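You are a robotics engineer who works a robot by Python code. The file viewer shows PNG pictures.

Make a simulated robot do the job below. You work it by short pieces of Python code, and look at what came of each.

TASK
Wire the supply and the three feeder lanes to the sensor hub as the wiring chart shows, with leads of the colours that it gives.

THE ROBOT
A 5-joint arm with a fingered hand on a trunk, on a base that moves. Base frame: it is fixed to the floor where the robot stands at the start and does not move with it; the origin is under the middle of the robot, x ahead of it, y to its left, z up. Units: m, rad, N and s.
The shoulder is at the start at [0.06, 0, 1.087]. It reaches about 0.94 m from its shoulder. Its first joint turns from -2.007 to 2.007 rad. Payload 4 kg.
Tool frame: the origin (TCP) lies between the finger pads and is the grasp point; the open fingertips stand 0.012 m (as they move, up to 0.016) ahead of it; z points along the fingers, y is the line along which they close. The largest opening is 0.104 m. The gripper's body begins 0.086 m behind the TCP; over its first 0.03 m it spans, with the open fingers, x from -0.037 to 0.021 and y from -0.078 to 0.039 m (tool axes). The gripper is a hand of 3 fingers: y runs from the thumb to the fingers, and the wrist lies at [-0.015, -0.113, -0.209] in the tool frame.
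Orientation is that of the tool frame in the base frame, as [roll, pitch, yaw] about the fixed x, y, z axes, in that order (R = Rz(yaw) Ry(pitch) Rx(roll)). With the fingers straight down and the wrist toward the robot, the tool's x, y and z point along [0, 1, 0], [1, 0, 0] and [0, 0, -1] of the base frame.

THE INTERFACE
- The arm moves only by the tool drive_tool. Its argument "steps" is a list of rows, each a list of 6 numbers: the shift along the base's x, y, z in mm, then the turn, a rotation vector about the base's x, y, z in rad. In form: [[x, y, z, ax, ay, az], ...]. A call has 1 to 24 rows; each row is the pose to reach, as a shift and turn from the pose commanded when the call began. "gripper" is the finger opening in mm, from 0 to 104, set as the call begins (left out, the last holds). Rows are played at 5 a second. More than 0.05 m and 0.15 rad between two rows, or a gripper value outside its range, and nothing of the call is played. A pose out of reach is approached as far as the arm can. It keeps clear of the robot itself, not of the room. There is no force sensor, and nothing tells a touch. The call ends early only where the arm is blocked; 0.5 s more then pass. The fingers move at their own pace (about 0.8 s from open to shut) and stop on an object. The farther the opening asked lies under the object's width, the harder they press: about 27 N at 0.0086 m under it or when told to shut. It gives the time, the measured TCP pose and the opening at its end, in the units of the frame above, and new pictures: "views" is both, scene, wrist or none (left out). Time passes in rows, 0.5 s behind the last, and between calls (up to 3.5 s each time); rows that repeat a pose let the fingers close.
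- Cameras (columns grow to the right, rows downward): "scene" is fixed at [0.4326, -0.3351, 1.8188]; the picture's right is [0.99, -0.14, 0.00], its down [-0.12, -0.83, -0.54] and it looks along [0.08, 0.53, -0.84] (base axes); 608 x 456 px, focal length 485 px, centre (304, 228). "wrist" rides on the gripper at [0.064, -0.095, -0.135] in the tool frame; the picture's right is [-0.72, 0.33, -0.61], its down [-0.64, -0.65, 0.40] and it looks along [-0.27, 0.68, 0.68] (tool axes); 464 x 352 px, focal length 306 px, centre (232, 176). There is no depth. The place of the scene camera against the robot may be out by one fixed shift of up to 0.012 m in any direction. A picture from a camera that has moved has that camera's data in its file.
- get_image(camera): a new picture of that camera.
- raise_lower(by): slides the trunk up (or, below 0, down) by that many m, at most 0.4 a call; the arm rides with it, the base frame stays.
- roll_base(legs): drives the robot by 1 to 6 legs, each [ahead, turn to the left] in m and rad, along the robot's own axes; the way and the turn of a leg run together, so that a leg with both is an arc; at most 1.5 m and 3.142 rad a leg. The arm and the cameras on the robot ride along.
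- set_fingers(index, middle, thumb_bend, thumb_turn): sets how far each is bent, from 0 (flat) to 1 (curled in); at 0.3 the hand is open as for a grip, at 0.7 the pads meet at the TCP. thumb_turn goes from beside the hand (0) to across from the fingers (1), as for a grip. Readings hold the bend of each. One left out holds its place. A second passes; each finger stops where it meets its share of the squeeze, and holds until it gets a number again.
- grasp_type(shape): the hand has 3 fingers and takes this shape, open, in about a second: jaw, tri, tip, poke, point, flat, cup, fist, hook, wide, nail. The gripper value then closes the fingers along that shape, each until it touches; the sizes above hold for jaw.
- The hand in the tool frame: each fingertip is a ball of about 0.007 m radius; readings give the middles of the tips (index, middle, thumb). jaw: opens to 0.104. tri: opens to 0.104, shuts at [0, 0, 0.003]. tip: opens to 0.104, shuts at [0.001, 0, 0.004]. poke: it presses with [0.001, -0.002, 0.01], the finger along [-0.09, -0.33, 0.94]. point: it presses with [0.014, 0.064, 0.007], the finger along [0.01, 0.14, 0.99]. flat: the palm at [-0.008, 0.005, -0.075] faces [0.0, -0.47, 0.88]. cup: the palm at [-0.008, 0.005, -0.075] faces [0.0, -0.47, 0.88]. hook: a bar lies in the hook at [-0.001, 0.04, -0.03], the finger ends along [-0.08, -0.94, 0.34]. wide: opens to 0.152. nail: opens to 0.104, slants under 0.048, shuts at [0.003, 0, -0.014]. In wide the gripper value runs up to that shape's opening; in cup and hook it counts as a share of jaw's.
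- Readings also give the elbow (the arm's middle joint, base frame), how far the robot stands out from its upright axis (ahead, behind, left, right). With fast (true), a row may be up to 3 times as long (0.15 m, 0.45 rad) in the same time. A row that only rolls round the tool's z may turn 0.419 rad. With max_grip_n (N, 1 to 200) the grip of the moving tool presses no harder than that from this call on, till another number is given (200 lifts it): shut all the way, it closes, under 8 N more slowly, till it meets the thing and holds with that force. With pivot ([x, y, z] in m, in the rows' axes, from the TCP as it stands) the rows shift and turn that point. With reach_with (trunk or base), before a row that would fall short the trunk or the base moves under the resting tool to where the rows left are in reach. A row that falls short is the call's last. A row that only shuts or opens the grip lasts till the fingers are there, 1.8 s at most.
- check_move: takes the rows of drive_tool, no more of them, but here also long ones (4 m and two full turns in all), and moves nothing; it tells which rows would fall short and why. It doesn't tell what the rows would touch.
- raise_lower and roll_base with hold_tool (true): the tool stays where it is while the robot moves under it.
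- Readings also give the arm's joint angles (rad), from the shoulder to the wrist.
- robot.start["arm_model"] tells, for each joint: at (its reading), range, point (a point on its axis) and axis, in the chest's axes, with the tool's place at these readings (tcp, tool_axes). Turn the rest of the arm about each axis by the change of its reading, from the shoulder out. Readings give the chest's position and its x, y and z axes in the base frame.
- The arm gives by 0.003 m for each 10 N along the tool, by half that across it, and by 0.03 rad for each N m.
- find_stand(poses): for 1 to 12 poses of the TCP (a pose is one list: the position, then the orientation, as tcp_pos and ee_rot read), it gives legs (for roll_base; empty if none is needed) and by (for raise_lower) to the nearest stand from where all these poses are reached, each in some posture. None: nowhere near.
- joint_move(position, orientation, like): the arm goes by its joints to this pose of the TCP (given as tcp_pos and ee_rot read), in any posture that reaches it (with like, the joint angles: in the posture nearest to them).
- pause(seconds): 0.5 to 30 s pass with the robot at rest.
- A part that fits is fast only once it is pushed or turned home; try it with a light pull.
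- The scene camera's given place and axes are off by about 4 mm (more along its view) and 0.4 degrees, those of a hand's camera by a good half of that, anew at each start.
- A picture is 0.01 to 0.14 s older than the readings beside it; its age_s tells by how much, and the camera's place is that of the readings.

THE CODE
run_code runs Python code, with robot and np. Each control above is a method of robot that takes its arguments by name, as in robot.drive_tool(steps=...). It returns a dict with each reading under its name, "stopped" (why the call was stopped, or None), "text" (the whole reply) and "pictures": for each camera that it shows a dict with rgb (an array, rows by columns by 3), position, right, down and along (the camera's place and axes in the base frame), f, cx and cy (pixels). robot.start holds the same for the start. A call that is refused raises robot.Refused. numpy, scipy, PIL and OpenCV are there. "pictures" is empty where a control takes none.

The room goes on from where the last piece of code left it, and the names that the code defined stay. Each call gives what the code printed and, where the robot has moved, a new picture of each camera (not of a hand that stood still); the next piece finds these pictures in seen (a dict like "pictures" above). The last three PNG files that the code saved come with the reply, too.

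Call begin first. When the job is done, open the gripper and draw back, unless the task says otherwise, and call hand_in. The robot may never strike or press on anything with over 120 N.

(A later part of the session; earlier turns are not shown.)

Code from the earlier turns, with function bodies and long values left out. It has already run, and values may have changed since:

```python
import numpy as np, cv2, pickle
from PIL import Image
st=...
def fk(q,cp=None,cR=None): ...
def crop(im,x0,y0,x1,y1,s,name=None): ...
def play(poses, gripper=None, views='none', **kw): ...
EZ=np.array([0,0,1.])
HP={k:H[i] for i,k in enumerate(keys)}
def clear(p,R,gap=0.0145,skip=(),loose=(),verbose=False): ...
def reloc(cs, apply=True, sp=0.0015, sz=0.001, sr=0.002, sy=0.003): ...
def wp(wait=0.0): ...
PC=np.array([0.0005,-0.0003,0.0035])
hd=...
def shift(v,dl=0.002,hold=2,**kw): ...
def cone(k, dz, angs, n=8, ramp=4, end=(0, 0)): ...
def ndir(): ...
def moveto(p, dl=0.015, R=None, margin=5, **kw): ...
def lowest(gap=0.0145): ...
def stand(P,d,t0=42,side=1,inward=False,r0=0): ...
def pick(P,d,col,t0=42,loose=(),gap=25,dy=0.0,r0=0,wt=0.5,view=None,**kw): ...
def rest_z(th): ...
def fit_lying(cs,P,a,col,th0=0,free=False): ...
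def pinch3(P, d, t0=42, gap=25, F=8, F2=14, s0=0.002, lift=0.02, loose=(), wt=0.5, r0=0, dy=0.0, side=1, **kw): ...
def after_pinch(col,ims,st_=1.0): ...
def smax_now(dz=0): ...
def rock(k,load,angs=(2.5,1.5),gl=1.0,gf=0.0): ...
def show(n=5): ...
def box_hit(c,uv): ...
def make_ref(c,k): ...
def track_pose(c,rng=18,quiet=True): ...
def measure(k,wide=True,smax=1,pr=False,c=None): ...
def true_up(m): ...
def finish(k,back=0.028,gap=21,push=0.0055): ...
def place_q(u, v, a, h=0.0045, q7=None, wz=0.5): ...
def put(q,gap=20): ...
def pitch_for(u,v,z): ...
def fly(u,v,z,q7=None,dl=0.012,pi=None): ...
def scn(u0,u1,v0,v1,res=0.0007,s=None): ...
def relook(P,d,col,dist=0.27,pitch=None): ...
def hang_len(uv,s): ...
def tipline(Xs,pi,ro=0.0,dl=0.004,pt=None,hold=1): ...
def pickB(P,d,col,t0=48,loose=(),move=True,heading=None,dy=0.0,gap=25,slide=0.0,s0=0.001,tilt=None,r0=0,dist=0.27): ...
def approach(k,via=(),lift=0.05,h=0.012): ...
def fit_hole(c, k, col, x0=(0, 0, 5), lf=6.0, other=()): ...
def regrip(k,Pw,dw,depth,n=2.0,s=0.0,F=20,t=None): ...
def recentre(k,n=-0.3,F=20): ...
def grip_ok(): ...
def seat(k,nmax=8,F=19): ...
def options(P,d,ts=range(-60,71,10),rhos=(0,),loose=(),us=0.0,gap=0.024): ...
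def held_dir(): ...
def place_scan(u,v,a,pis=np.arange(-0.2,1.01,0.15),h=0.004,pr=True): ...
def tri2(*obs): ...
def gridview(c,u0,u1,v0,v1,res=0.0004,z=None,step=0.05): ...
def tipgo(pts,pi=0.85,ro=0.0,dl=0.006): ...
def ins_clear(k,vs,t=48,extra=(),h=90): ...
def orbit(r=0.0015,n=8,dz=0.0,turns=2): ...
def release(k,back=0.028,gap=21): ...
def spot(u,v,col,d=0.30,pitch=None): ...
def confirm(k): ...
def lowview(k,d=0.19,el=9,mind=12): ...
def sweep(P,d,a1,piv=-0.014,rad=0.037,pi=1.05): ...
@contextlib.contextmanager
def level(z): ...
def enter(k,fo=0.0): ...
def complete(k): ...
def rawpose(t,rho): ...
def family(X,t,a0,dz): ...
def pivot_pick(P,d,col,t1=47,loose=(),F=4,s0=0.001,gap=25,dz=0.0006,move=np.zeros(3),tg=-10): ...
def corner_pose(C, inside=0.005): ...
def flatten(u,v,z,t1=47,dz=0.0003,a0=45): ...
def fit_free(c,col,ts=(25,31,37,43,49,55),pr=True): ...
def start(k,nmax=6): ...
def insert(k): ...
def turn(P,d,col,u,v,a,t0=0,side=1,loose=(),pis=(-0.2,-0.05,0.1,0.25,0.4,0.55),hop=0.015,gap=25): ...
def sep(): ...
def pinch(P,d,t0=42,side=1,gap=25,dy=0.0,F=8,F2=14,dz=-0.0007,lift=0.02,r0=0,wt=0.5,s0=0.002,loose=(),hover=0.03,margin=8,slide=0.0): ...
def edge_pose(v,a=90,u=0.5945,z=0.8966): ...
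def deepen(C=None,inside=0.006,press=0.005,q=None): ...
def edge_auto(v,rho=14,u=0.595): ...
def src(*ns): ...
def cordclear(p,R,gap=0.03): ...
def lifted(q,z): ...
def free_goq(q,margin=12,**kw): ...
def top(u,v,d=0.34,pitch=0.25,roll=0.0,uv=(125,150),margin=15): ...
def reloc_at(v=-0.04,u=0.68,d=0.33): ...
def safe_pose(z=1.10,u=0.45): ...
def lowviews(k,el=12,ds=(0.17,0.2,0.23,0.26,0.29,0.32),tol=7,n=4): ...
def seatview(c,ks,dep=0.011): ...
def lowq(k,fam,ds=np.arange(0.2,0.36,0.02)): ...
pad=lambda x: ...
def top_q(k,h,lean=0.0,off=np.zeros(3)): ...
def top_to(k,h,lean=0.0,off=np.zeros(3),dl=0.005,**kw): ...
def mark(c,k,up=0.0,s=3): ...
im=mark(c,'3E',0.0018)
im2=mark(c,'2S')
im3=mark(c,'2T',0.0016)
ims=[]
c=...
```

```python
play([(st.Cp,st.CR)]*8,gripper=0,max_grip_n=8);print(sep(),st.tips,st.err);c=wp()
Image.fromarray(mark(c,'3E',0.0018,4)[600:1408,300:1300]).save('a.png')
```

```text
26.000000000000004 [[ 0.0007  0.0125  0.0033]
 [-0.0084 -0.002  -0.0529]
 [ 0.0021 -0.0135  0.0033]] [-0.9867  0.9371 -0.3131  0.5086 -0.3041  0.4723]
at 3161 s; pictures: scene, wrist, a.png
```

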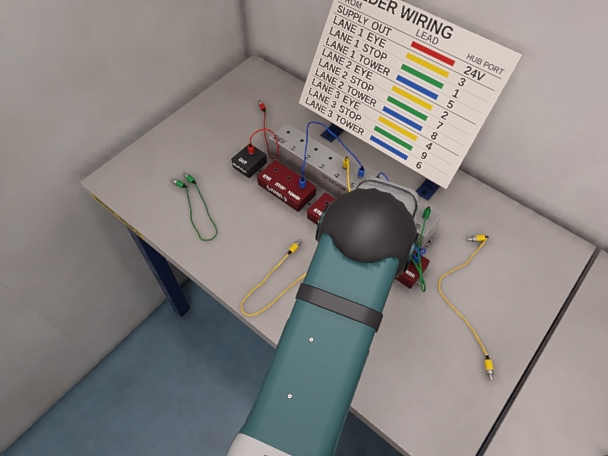

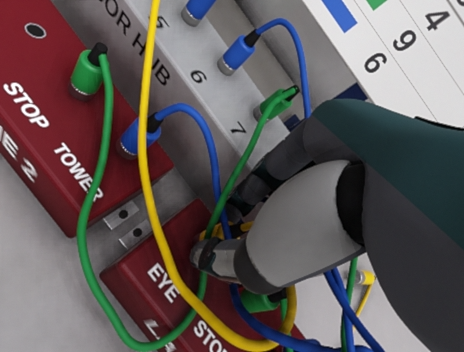

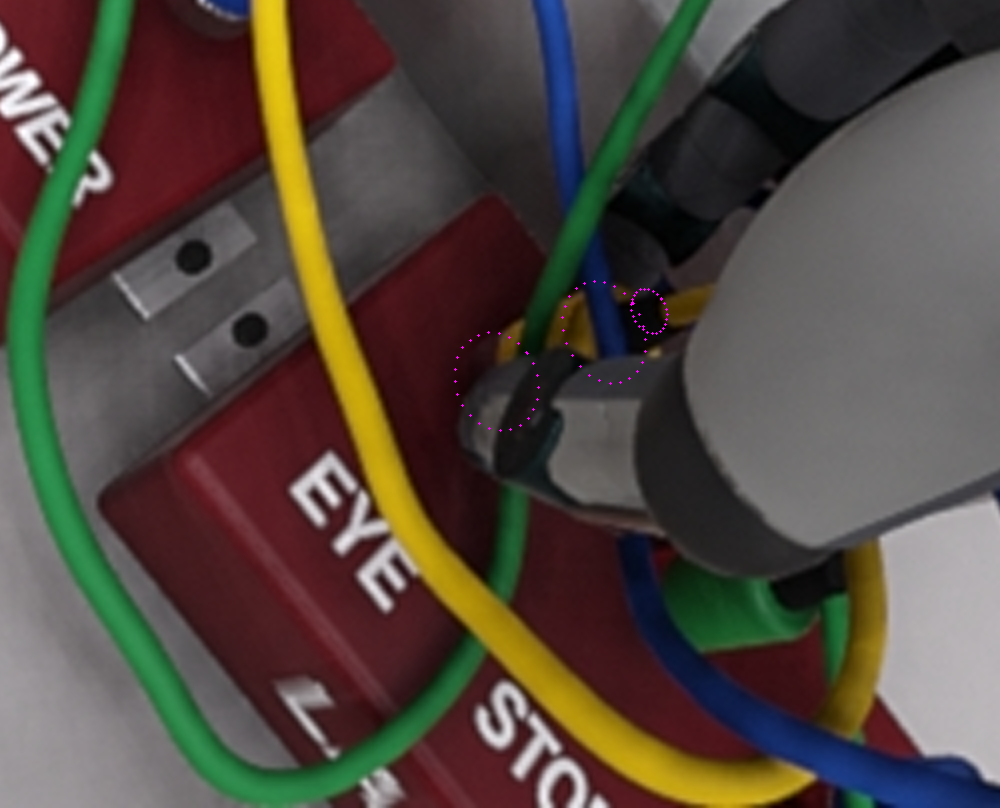

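```python
src('make_ref')
code='''
def hgt(tag=''):
    c=wp();x=track_pose(c);z=(c['Tp']+c['TR']@PC-HP[hd.k])[2];zc=(st.Cp+st.CR@PC-HP[hd.k])[2]
    print('%s pinch height %.2f commanded %.2f held %.2f nh %d sep %.1f'%(tag,z*1e3,zc*1e3,(z-zc)*1e3,c['nh'],sep()),np.round(st.tips[[0,2],2]*1e3,1));hd.c=c;return z,zc
def top_hold(k,dh,h):
    hd.k=k;hd.d=dh;hd.P=PC.copy();hd.smouth=h+0.004
'''
open('lib67.py','w').write(code);exec(code)
play([(st.Cp,st.CR)]*5,gripper=0,max_grip_n=20);print(sep())
c=wp();c['Tp'],c['TR']=c['Cp'].copy(),c['CR'].copy();make_ref(c,'3E');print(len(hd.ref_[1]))
top_hold('3E',top_q('3E',0.02)[1],0.02);hgt('start');ims=[crop(hd.c['rgb'],170,195,270,285,5)]
cone('3E',0.004,(1.5,1.0));hgt('pressed');ims.append(crop(hd.c['rgb'],170,195,270,285,5))
Image.fromarray(np.hstack(ims)).save('a.png')
```

```text
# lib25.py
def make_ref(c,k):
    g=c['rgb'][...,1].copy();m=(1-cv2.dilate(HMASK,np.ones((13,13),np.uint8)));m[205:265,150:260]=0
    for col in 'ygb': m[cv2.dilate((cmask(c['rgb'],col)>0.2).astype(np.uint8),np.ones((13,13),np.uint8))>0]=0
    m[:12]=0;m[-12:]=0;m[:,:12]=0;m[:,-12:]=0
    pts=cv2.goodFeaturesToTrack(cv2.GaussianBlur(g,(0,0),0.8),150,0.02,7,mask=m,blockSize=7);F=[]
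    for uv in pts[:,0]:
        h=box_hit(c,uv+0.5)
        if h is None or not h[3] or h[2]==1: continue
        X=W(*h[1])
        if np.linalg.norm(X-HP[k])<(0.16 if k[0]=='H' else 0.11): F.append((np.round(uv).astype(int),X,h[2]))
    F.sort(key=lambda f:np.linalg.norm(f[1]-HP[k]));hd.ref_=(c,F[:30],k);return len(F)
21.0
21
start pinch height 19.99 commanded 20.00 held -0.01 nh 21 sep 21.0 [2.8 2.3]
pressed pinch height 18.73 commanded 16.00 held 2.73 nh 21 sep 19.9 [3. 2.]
at 3166 s; pictures: scene, wrist, a.png
```

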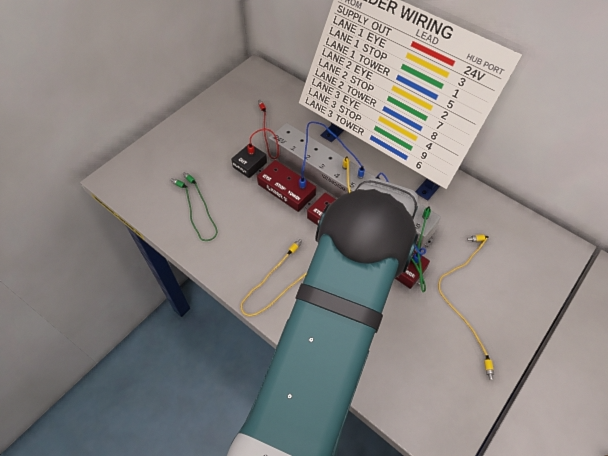

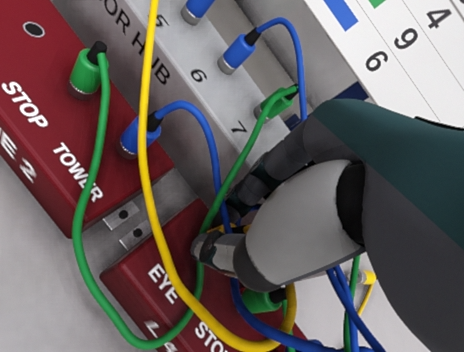

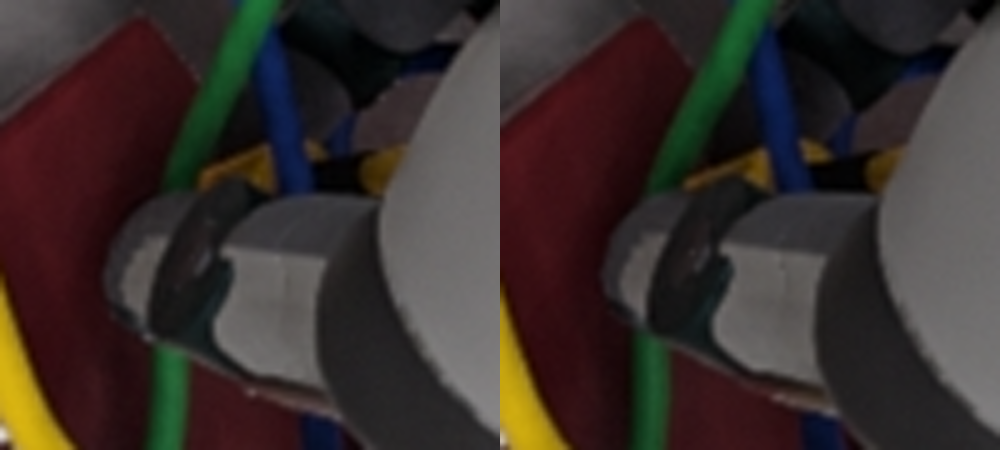

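```python
ims=[]
for dz in (0.0015,0.0012):
    cone('3E',dz,(1.5,1.0));hgt('pressed');ims.append(crop(hd.c['rgb'],170,195,270,285,5))
print(st.tips)
Image.fromarray(np.hstack(ims)).save('a.png')
```

```text
pressed pinch height 17.86 commanded 14.50 held 3.36 nh 21 sep 19.9 [3. 2.]
pressed pinch height 17.51 commanded 13.30 held 4.21 nh 21 sep 19.9 [3. 2.]
[[ 0.0026  0.0098  0.003 ]
 [-0.0077 -0.0019 -0.0581]
 [ 0.0044 -0.0101  0.002 ]]
at 3174 s; pictures: scene, wrist, a.png
```

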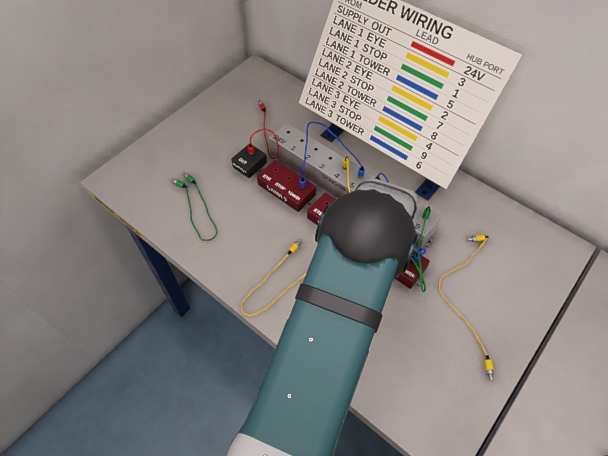

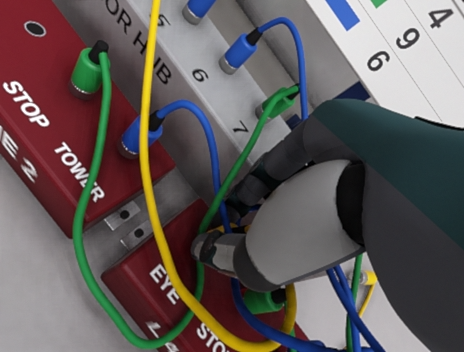

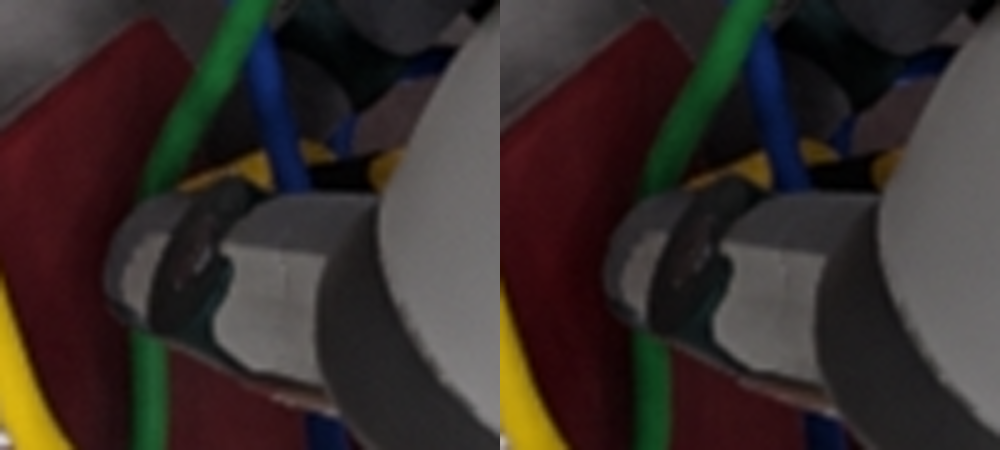

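```python
shift(0.0065*EZ,dl=0.0015);hgt('pull');ims=[crop(hd.c['rgb'],170,195,270,285,5)]
shift(-0.006*EZ,dl=0.002);hgt('again');ims.append(crop(hd.c['rgb'],170,195,270,285,5))
shift(0.003*EZ,dl=0.0015);play([(st.Cp,st.CR)]*5,gripper=26);hgt('open');ims.append(crop(hd.c['rgb'],170,195,270,285,5))
Image.fromarray(np.hstack(ims)).save('a.png');ims=[]
for h in (0.035,0.055,0.08,0.11):
    top_to('3E',h,dl=0.005);c=wp();ims.append(c['rgb'][60:,:400])
    if abs(sep()-41.3)>3: print('finger moved');break
Image.fromarray(np.hstack(ims)).save('b.png')
```

```text
pull pinch height 18.52 commanded 19.80 held -1.28 nh 21 sep 19.9 [3. 2.]
again pinch height 17.57 commanded 13.80 held 3.77 nh 21 sep 19.9 [3. 2.]
open pinch height 16.91 commanded 16.80 held 0.11 nh 21 sep 42.1 [3.7 3.6]
h 0.035 err [-1.   0.3 -1.9] sep 41.8 [ 19.7 -22.1]
h 0.055 err [ 0.1  2.2 -2.5] sep 41.8 [ 19.7 -22.1]
h 0.080 err [-0.6  1.3 -1.2] sep 41.8 [ 19.7 -22.1]
h 0.110 err [-1.1  1.9 -0.7] sep 41.8 [ 19.7 -22.1]
at 3186 s; pictures: scene, wrist, a.png, b.png
```

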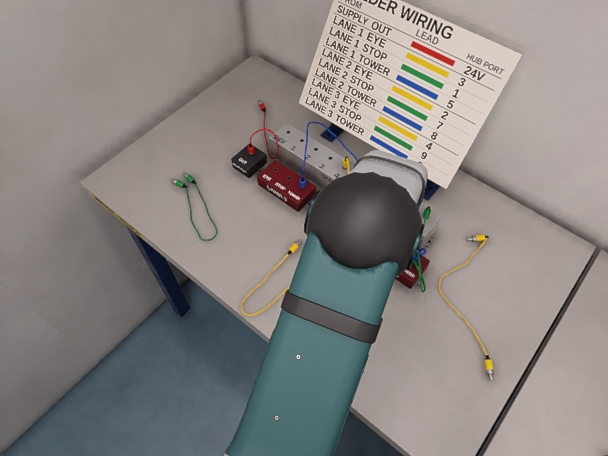

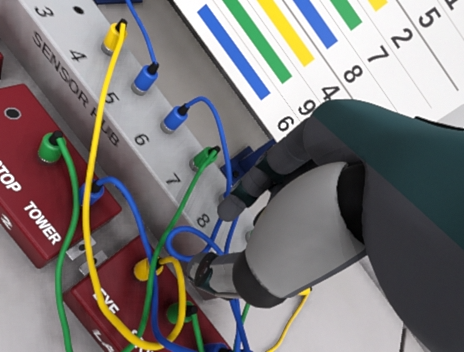

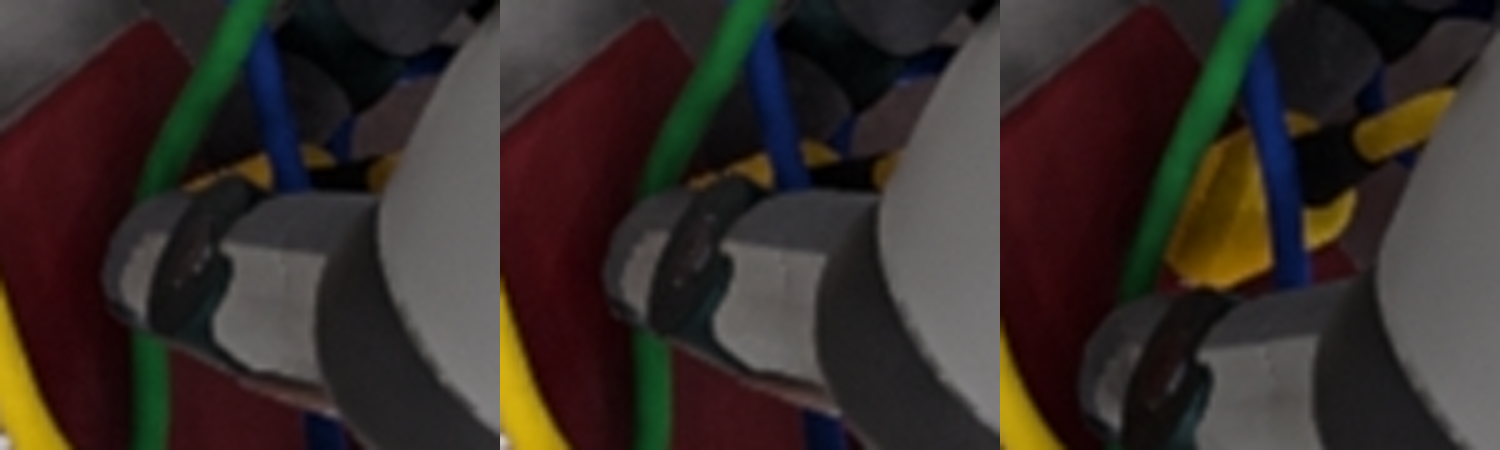

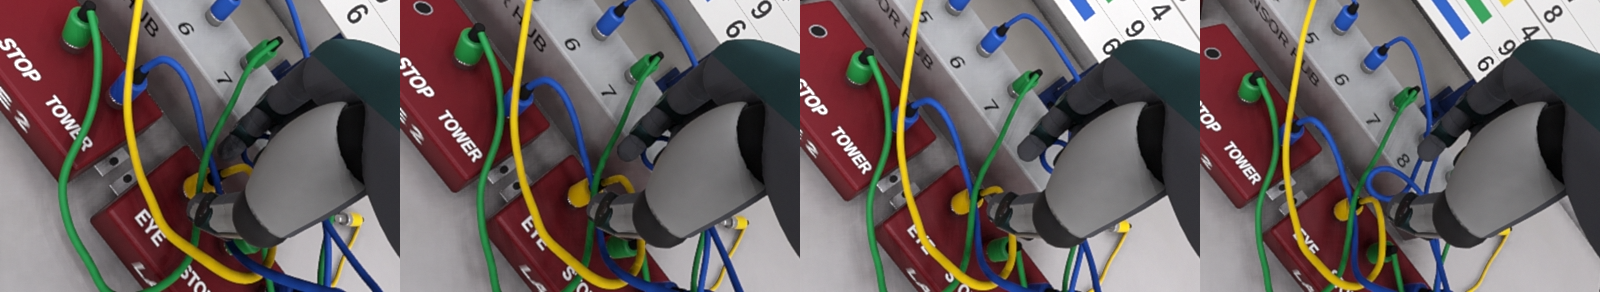

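```python
top_to('3E',0.17,dl=0.012);off=-0.001*st.CR[:,0]
top_to('2T',0.17,off=off,dl=0.02);top_to('2T',0.10,off=off,dl=0.012);c=wp(0.5);reloc([c]);ims=[mark(c,'2T',0.0016,2)[300:704,200:650]]
for h in (0.05,0.033,0.021):
    top_to('2T',h,off=off,dl=0.005);c=wp();ims.append(mark(c,'2T',0.0016,4)[750:1154,650:1100])
Image.fromarray(np.hstack(ims)).save('a.png')
```

```text
h 0.170 err [ 0.2 -0.1 -0.4] sep 41.8 [ 19.7 -22.1]
h 0.170 err [ 0.   1.5 -1.2] sep 41.8 [ 19.7 -22.1]
h 0.100 err [-0.8 -0.3 -1.8] sep 41.8 [ 19.7 -22.1]
reloc holes [['H2', 'H3', '2E']] shift UV [-0.1755  0.118  -0.4909] rot [-0.5887 -0.5239  1.5211] cost 0.6
h 0.050 err [-0.4  0.6 -0.4] sep 41.8 [ 19.7 -22.1]
h 0.033 err [ 0.   0.6 -1.3] sep 41.8 [ 19.7 -22.1]
h 0.021 err [ 0.   0.8 -0.5] sep 41.6 [ 19.7 -21.9]
at 3196 s; pictures: scene, wrist, a.png
```

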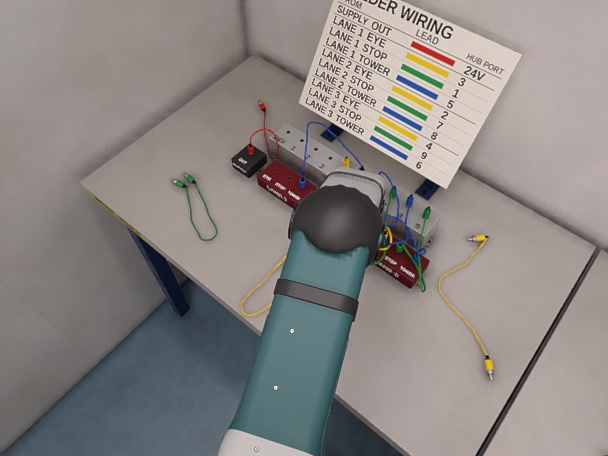

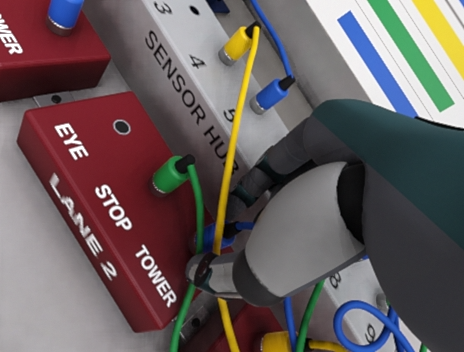

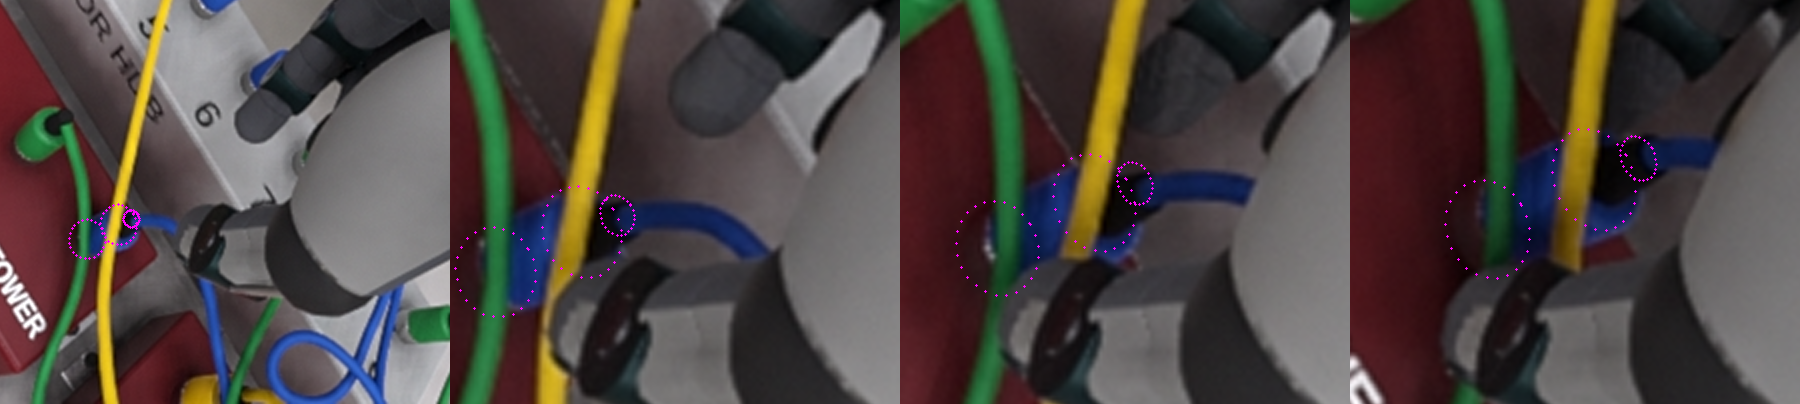

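```python
code='''
def top_press(k,lean,h,steps=(0.004,0.0015,0.0012)):
    play([(st.Cp,st.CR)]*8,gripper=0,max_grip_n=8);s0=sep();print('sep at 8 N',s0,st.tips[[0,2]].tolist())
    play([(st.Cp,st.CR)]*5,gripper=0,max_grip_n=18);print('sep at 18 N',sep(),st.tips[[0,2]].tolist())
    c=wp();c['Tp'],c['TR']=c['Cp'].copy(),c['CR'].copy();make_ref(c,k)
    top_hold(k,top_q(k,h,lean)[1],h);hgt('start');hd.ims=[crop(hd.c['rgb'],170,195,270,285,4)]
    if not 18.5<sep()<28: print('bad grip');return False
    for dz in steps:
        cone(k,dz,(1.5,1.0));z,zc=hgt('pressed');hd.ims.append(crop(hd.c['rgb'],170,195,270,285,4))
        if sep()<17: print('slipped');break
    Image.fromarray(np.hstack(hd.ims)).save('a.png');return z,zc
def top_leave(k,lean,z,zc,off=np.zeros(3),hs=(0.035,0.055,0.08,0.11)):
    shift((z-zc+0.0023)*EZ,dl=0.0015);hgt('pull')
    shift(-(z-zc+0.0018)*EZ,dl=0.002);z,zc=hgt('again')
    shift((z-zc-0.0005)*EZ,dl=0.0015);play([(st.Cp,st.CR)]*5,gripper=26);hgt('open');s0=sep();ims=[]
    for h in hs:
        top_to(k,h,lean,off,dl=0.005);c=wp();ims.append(c['rgb'][60:,:400])
        if abs(sep()-s0)>3: print('finger moved');break
    Image.fromarray(np.hstack(ims)).save('b.png')
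'''
open('lib68.py','w').write(code);exec(code)
zz=top_press('2T',0,0.021)
```

```text
sep at 8 N 24.7 [[0.0008, 0.0117, 0.0038], [-0.0001, -0.013, 0.0032]]
sep at 18 N 23.8 [[0.0006, 0.0112, 0.005], [-0.0031, -0.0126, 0.0026]]
start pinch height 21.00 commanded 21.00 held 0.00 nh 30 sep 23.8 [5.  2.6]
pressed pinch height 19.67 commanded 17.00 held 2.67 nh 30 sep 22.7 [5.3 3. ]
pressed pinch height 18.92 commanded 15.50 held 3.42 nh 30 sep 21.5 [4.8 3. ]
pressed pinch height 18.30 commanded 14.30 held 4.00 nh 30 sep 21.5 [4.8 3. ]
at 3212 s; pictures: scene, wrist, a.png
```

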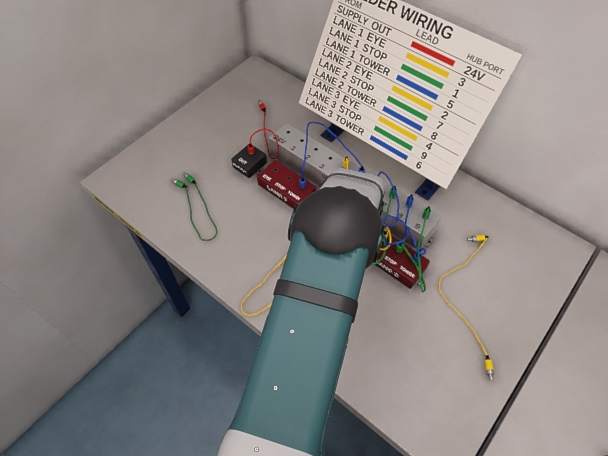

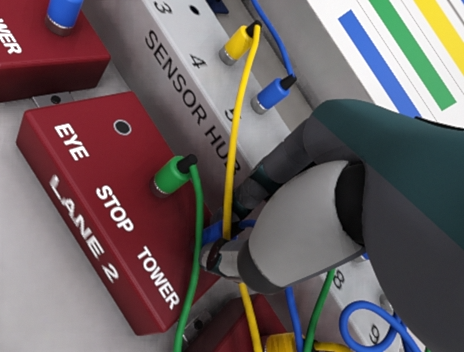

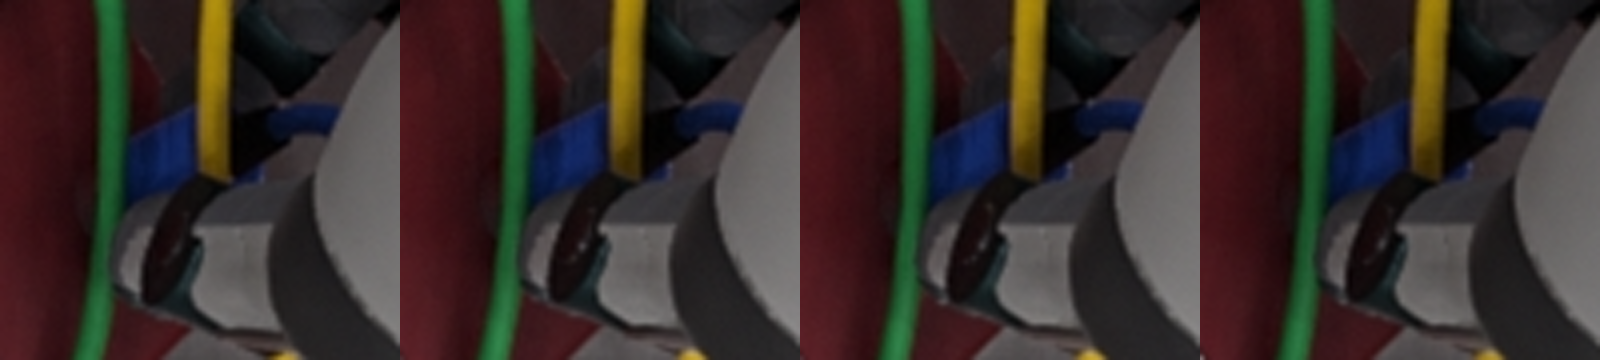

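```python
cone('2T',0.001,(1.5,1.0));zz=hgt('pressed');print(st.tips)
top_leave('2T',0,*zz,off=off)
```

```text
pressed pinch height 18.14 commanded 13.30 held 4.84 nh 30 sep 21.5 [4.8 3. ]
[[ 0.0012  0.0096  0.0048]
 [-0.0099 -0.003  -0.0593]
 [-0.0035 -0.0119  0.003 ]]
pull pinch height 19.61 commanded 20.44 held -0.83 nh 30 sep 24.6 [4.7 2.8]
again pinch height 17.79 commanded 13.80 held 3.99 nh 30 sep 20.8 [3.  2.9]
open pinch height 18.08 commanded 17.29 held 0.79 nh 30 sep 40.5 [4.2 3.4]
h 0.035 err [-1.1  0.8 -0.2] sep 40.5 [ 20.  -20.5]
h 0.055 err [ 0.2  1.7 -1.7] sep 40.5 [ 20.  -20.5]
h 0.080 err [ 0.2  1.2 -0.5] sep 40.5 [ 20.  -20.5]
h 0.110 err [ 0.3  1.  -0.9] sep 40.5 [ 20.  -20.5]
at 3230 s; pictures: scene, wrist, b.png
```

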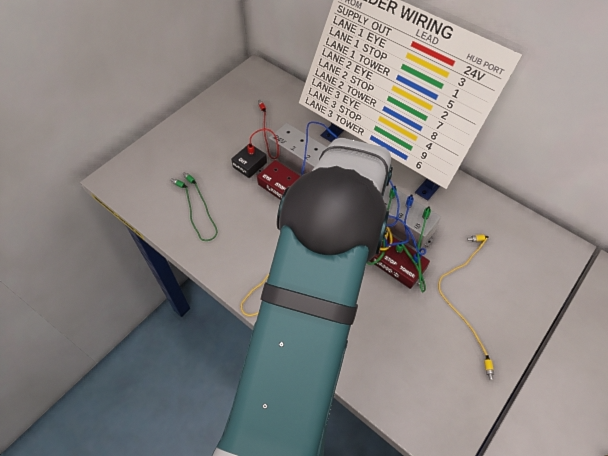

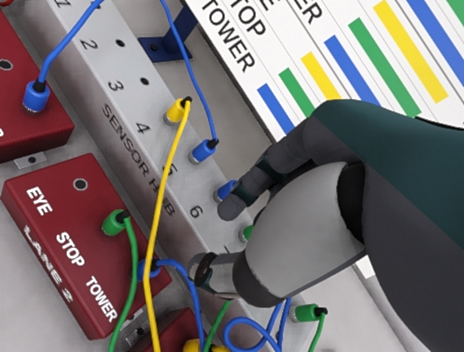

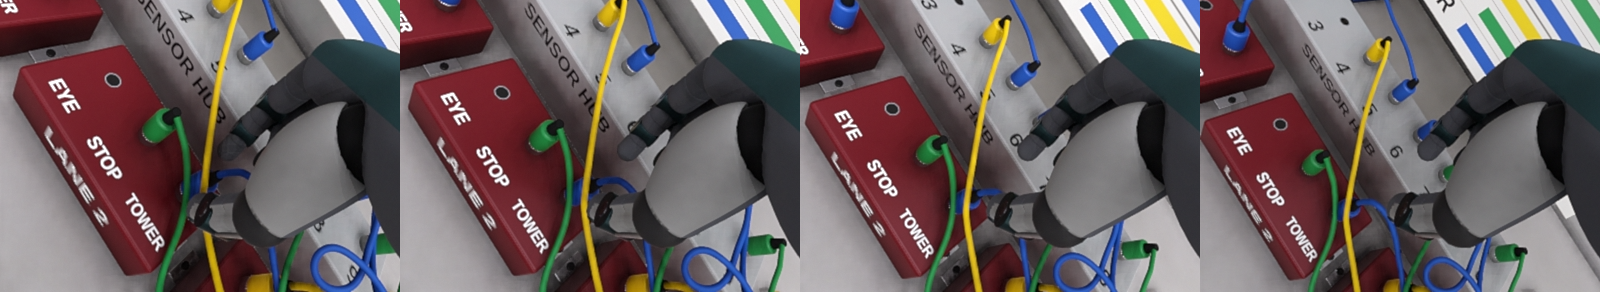

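```python
top_to('2T',0.18,off=off,dl=0.012)
for h in (0.15,0.09,0.05,0.021):
    q,_=top_q('H8',h,13);print(h,np.round(q,2),clear(*fk(q),0.026,skip=('H8',))[:2])
off=-0.0005*st.CR[:,0]
top_to('H8',0.15,13,off,dl=0.02);c0=wp(0.5);reloc([c0]);top_to('H8',0.09,13,off,dl=0.01);c=wp(0.5)
Image.fromarray(np.hstack([mark(c0,'H8',0.0026,3)[400:1056,200:1000],mark(c,'H8',0.0026,3)[400:1056,200:1000]])).save('a.png')
```

```text
h 0.180 err [ 0.1  2.  -0.6] sep 40.5 [ 20.  -20.5]
0.15 [ 1.01  0.9   1.4  -0.03 -0.  ] [(11.5, 'mid', 'chart'), (16.2, 'fing', 'chart')]
0.09 [ 1.01  1.02  1.37 -0.12 -0.  ] [(11.5, 'mid', 'chart'), (16.2, 'fing', 'chart')]
0.05 [ 1.01  1.11  1.33 -0.17 -0.  ] [(11.5, 'mid', 'chart'), (16.2, 'fing', 'chart')]
0.021 [ 1.01  1.18  1.29 -0.2  -0.  ] [(9.2, 'tips', 'HUB'), (11.5, 'mid', 'chart')]
h 0.150 err [-0.3  0.1 -1.1] sep 40.5 [ 20.  -20.5]
reloc holes [[]] shift UV [0. 0. 0.] rot [0. 0. 0.] cost 0.0
h 0.090 err [ 0.2  0.3 -1.1] sep 40.5 [ 20.  -20.5]
at 3236 s; pictures: scene, wrist, a.png
```

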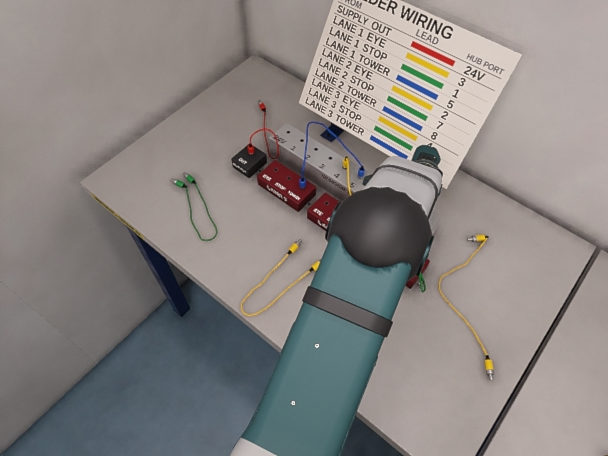

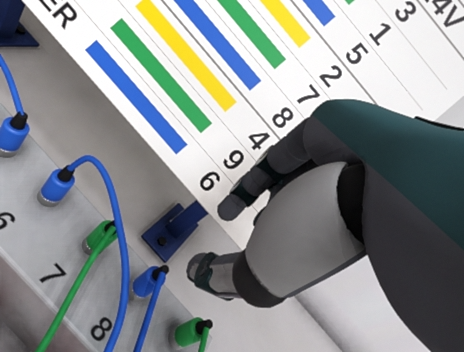

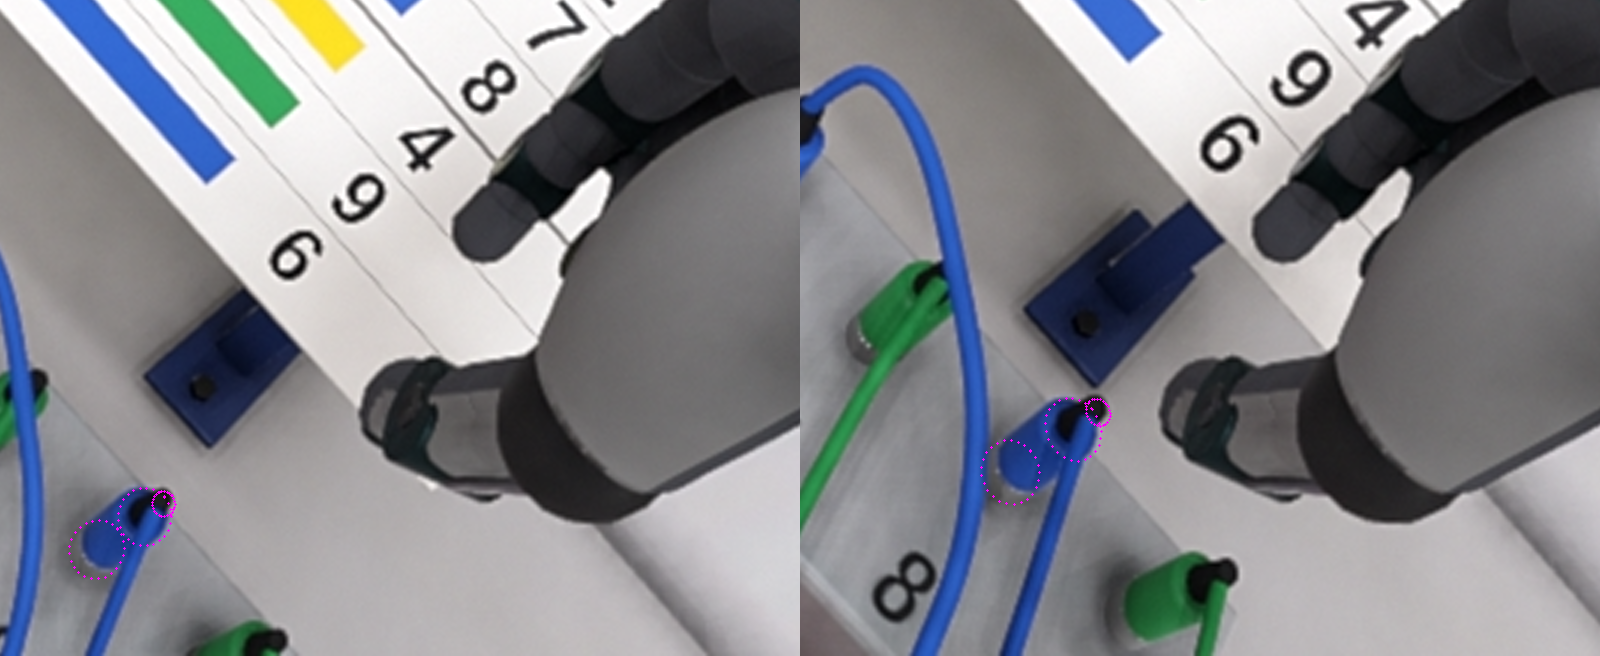

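```python
off=0.0002*st.CR[:,0];ims=[]
for h in (0.055,0.036,0.0225):
    top_to('H8',h,13,off,dl=0.005);c=wp();ims.append(mark(c,'H8',0.0026,4)[750:1254,600:1150])
Image.fromarray(np.hstack(ims)).save('a.png')
```

```text
h 0.055 err [-0.7  0.2 -0.8] sep 40.5 [ 20.  -20.5]
h 0.036 err [ 0.7  0.2 -0.5] sep 40.5 [ 20.  -20.5]
h 0.022 err [-0.1  0.5  1.1] sep 41.0 [ 20. -21.]
at 3241 s; pictures: scene, wrist, a.png
```

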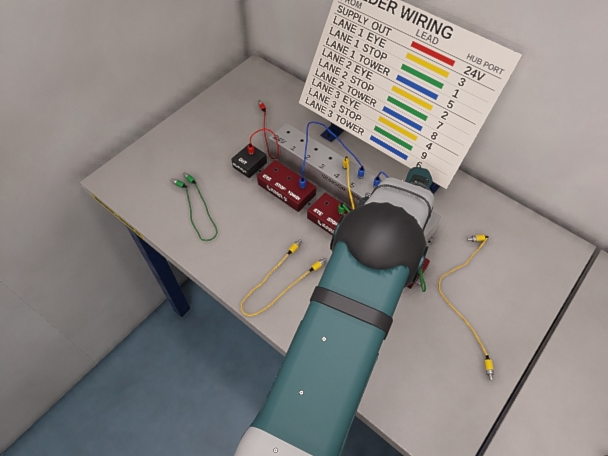

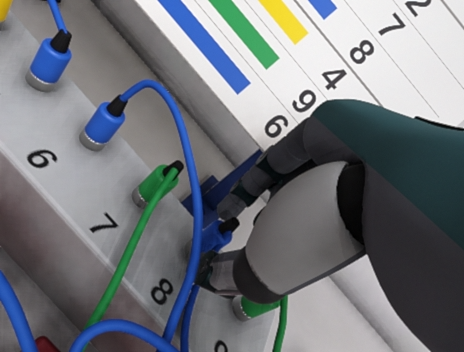

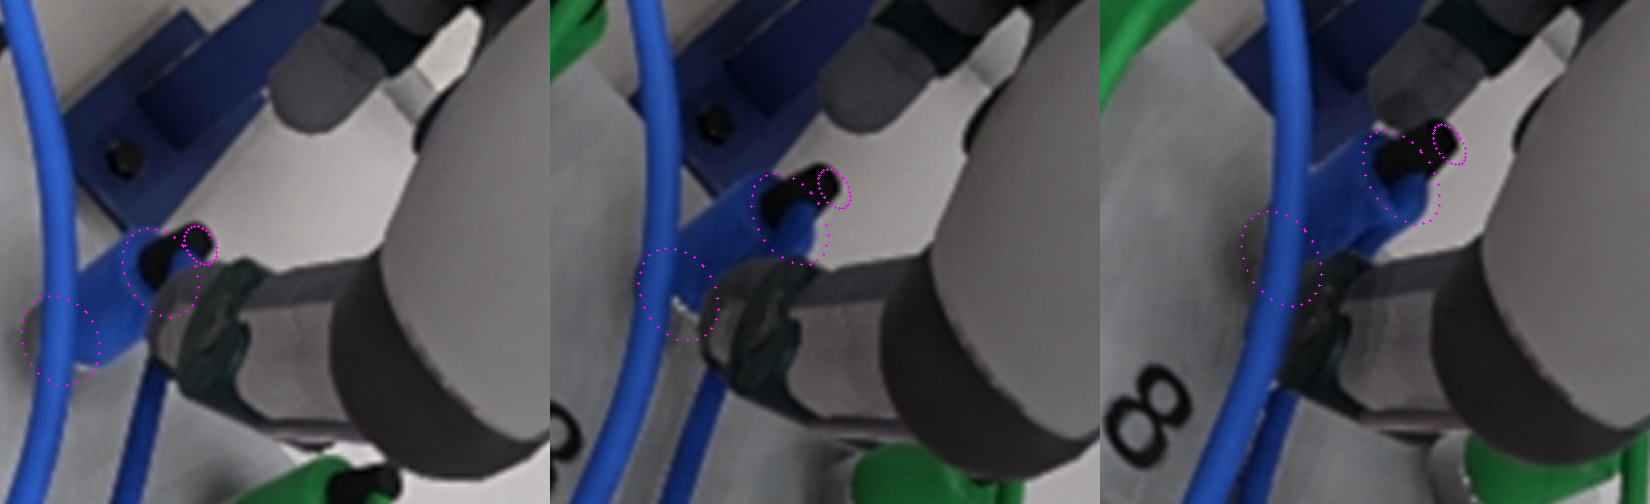

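```python
zz=top_press('H8',13,0.0225,steps=(0.004,))
```

```text
sep at 8 N 24.9 [[0.0009, 0.0114, 0.0044], [-0.0014, -0.0135, 0.0028]]
sep at 18 N 22.6 [[0.0031, 0.0106, 0.0033], [-0.0014, -0.012, 0.0029]]
start pinch height 22.53 commanded 22.50 held 0.03 nh 11 sep 22.6 [3.3 2.9]
pressed pinch height 20.86 commanded 18.50 held 2.36 nh 11 sep 19.0 [4.  2.1]
at 3249 s; pictures: scene, wrist, a.png
```

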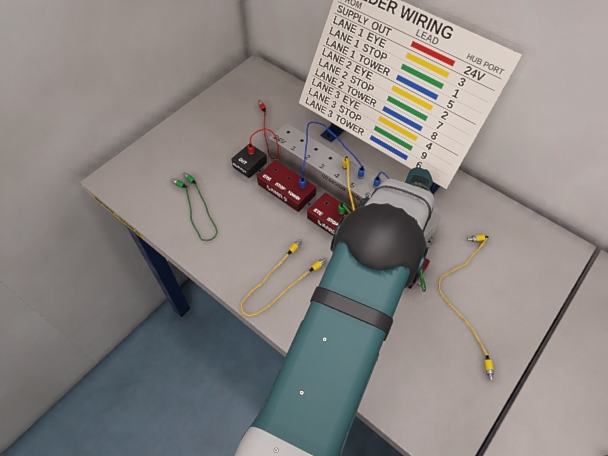

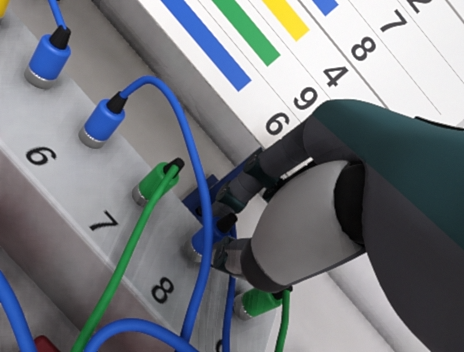

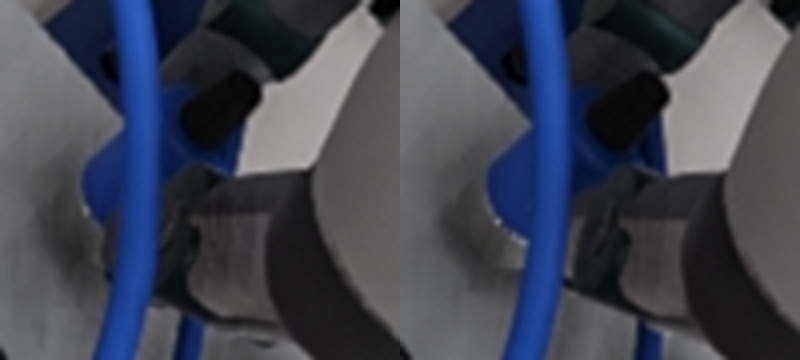

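```python
print(st.tips[[0,2]])
shift(0.002*EZ);play([(st.Cp,st.CR)]*5,gripper=22);c=wp();track_pose(c);i0=mark(c,'H8',0.0015,4)[750:1254,600:1150]
off=0.0018*st.CR[:,0];top_to('H8',0.022,13,off,dl=0.002);c=wp();i1=mark(c,'H8',0.0015,4)[750:1254,600:1150]
Image.fromarray(np.hstack([i0,i1])).save('b.png')
zz=top_press('H8',13,0.022,steps=(0.004,))
```

```text
[[ 0.0061  0.0102  0.004 ]
 [-0.0074 -0.0088  0.0021]]
h 0.022 err [0.  1.4 0.9] sep 36.7 [ 17.9 -18.8]
sep at 8 N 24.1 [[0.0015, 0.0088, 0.0049], [0.0004, -0.0153, 0.0032]]
sep at 18 N 21.3 [[0.0012, 0.0074, 0.005], [0.0004, -0.0139, 0.0035]]
start pinch height 22.03 commanded 22.00 held 0.03 nh 11 sep 21.3 [5.  3.5]
pressed pinch height 20.87 commanded 18.00 held 2.87 nh 11 sep 23.7 [5.4 3.5]
at 3260 s; pictures: scene, wrist, b.png, a.png
```

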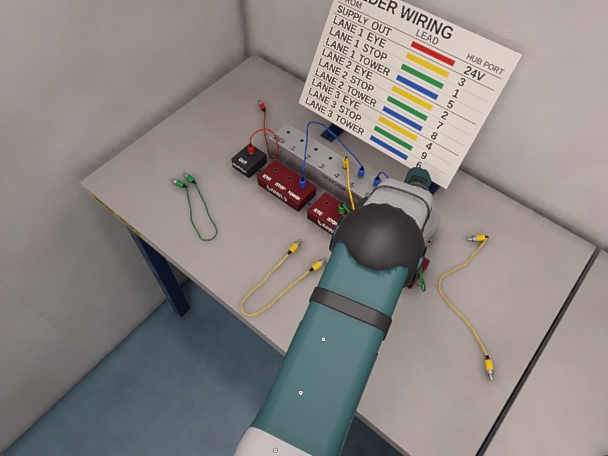

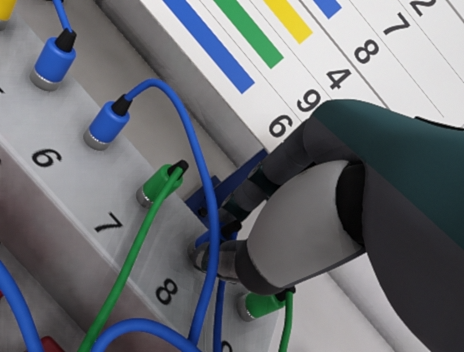

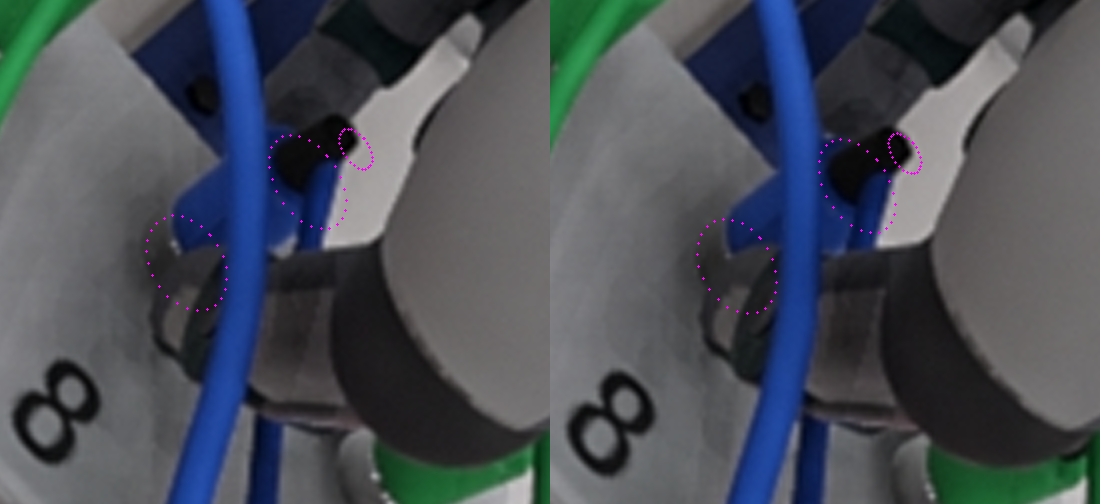

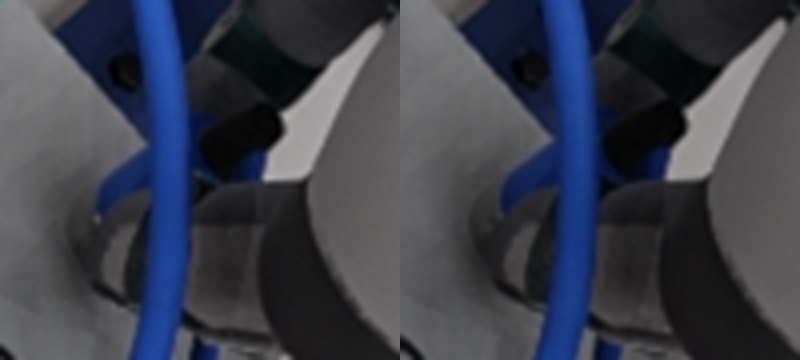

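```python
ims=[]
for dz in (0.0013,0.001,0.0008):
    cone('H8',dz,(1.5,1.0));zz=hgt('pressed');ims.append(crop(hd.c['rgb'],170,195,270,285,4));print(st.tips[[0,2]].tolist())
    if sep()<18.5: break
Image.fromarray(np.hstack(ims)).save('a.png')
```

```text
pressed pinch height 19.93 commanded 16.70 held 3.23 nh 11 sep 23.6 [5.4 3.7]
[[0.0012, 0.0098, 0.0054], [-0.001, -0.0138, 0.0037]]
pressed pinch height 19.11 commanded 15.70 held 3.41 nh 11 sep 23.6 [5.4 3.7]
[[0.0012, 0.0098, 0.0054], [-0.001, -0.0138, 0.0037]]
pressed pinch height 18.76 commanded 14.90 held 3.86 nh 11 sep 22.0 [5.4 2.3]
[[0.0012, 0.0098, 0.0054], [-0.0015, -0.0122, 0.0023]]
at 3272 s; pictures: scene, wrist, a.png
```

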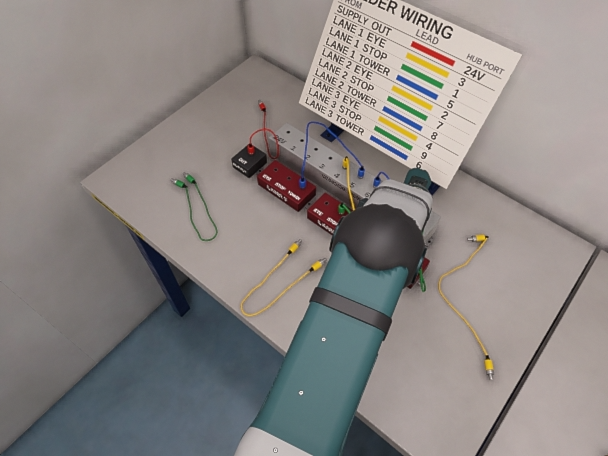

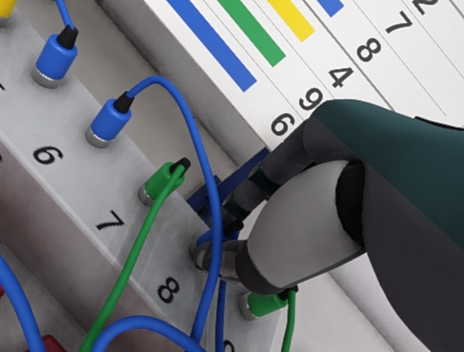

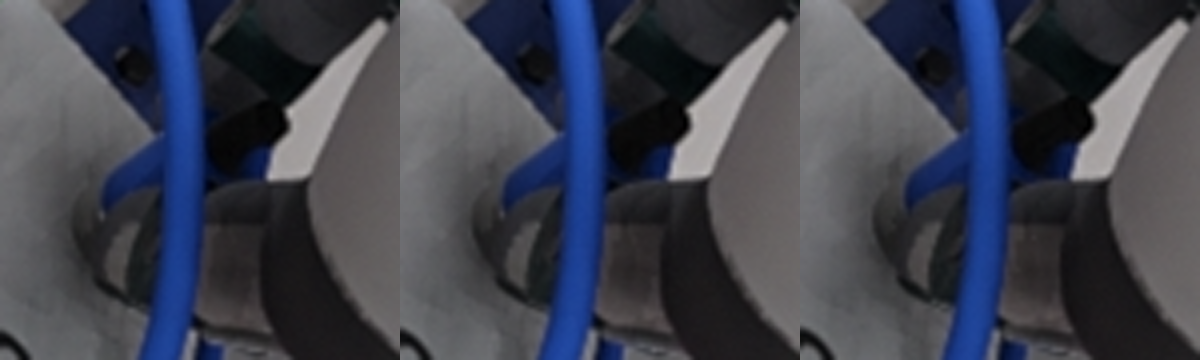

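```python
z0=zz[0];cone('H8',0.001,(1.5,1.0));zz=hgt('pressed')
if z0-zz[0]<0.00045: top_leave('H8',13,*zz,off=off,hs=(0.036,0.055,0.08,0.11,0.15))
```

```text
pressed pinch height 18.35 commanded 13.90 held 4.45 nh 11 sep 22.0 [5.4 2.3]
pull pinch height 19.82 commanded 20.65 held -0.83 nh 11 sep 23.4 [5.4 2.9]
again pinch height 18.94 commanded 14.40 held 4.54 nh 11 sep 22.7 [5.4 2.7]
open pinch height 18.23 commanded 18.44 held -0.21 nh 11 sep 41.2 [3.4 2.9]
h 0.036 err [ 0.3  1.3 -0.1] sep 41.2 [ 20.3 -20.9]
h 0.055 err [ 0.8  2.  -0.8] sep 41.2 [ 20.3 -20.9]
h 0.080 err [ 0.3  0.6 -1.5] sep 41.2 [ 20.3 -20.9]
h 0.110 err [ 1.   2.  -0.1] sep 41.2 [ 20.3 -20.9]
h 0.150 err [-0.5  0.8 -0.5] sep 41.2 [ 20.3 -20.9]
at 3291 s; pictures: scene, wrist, b.png
```

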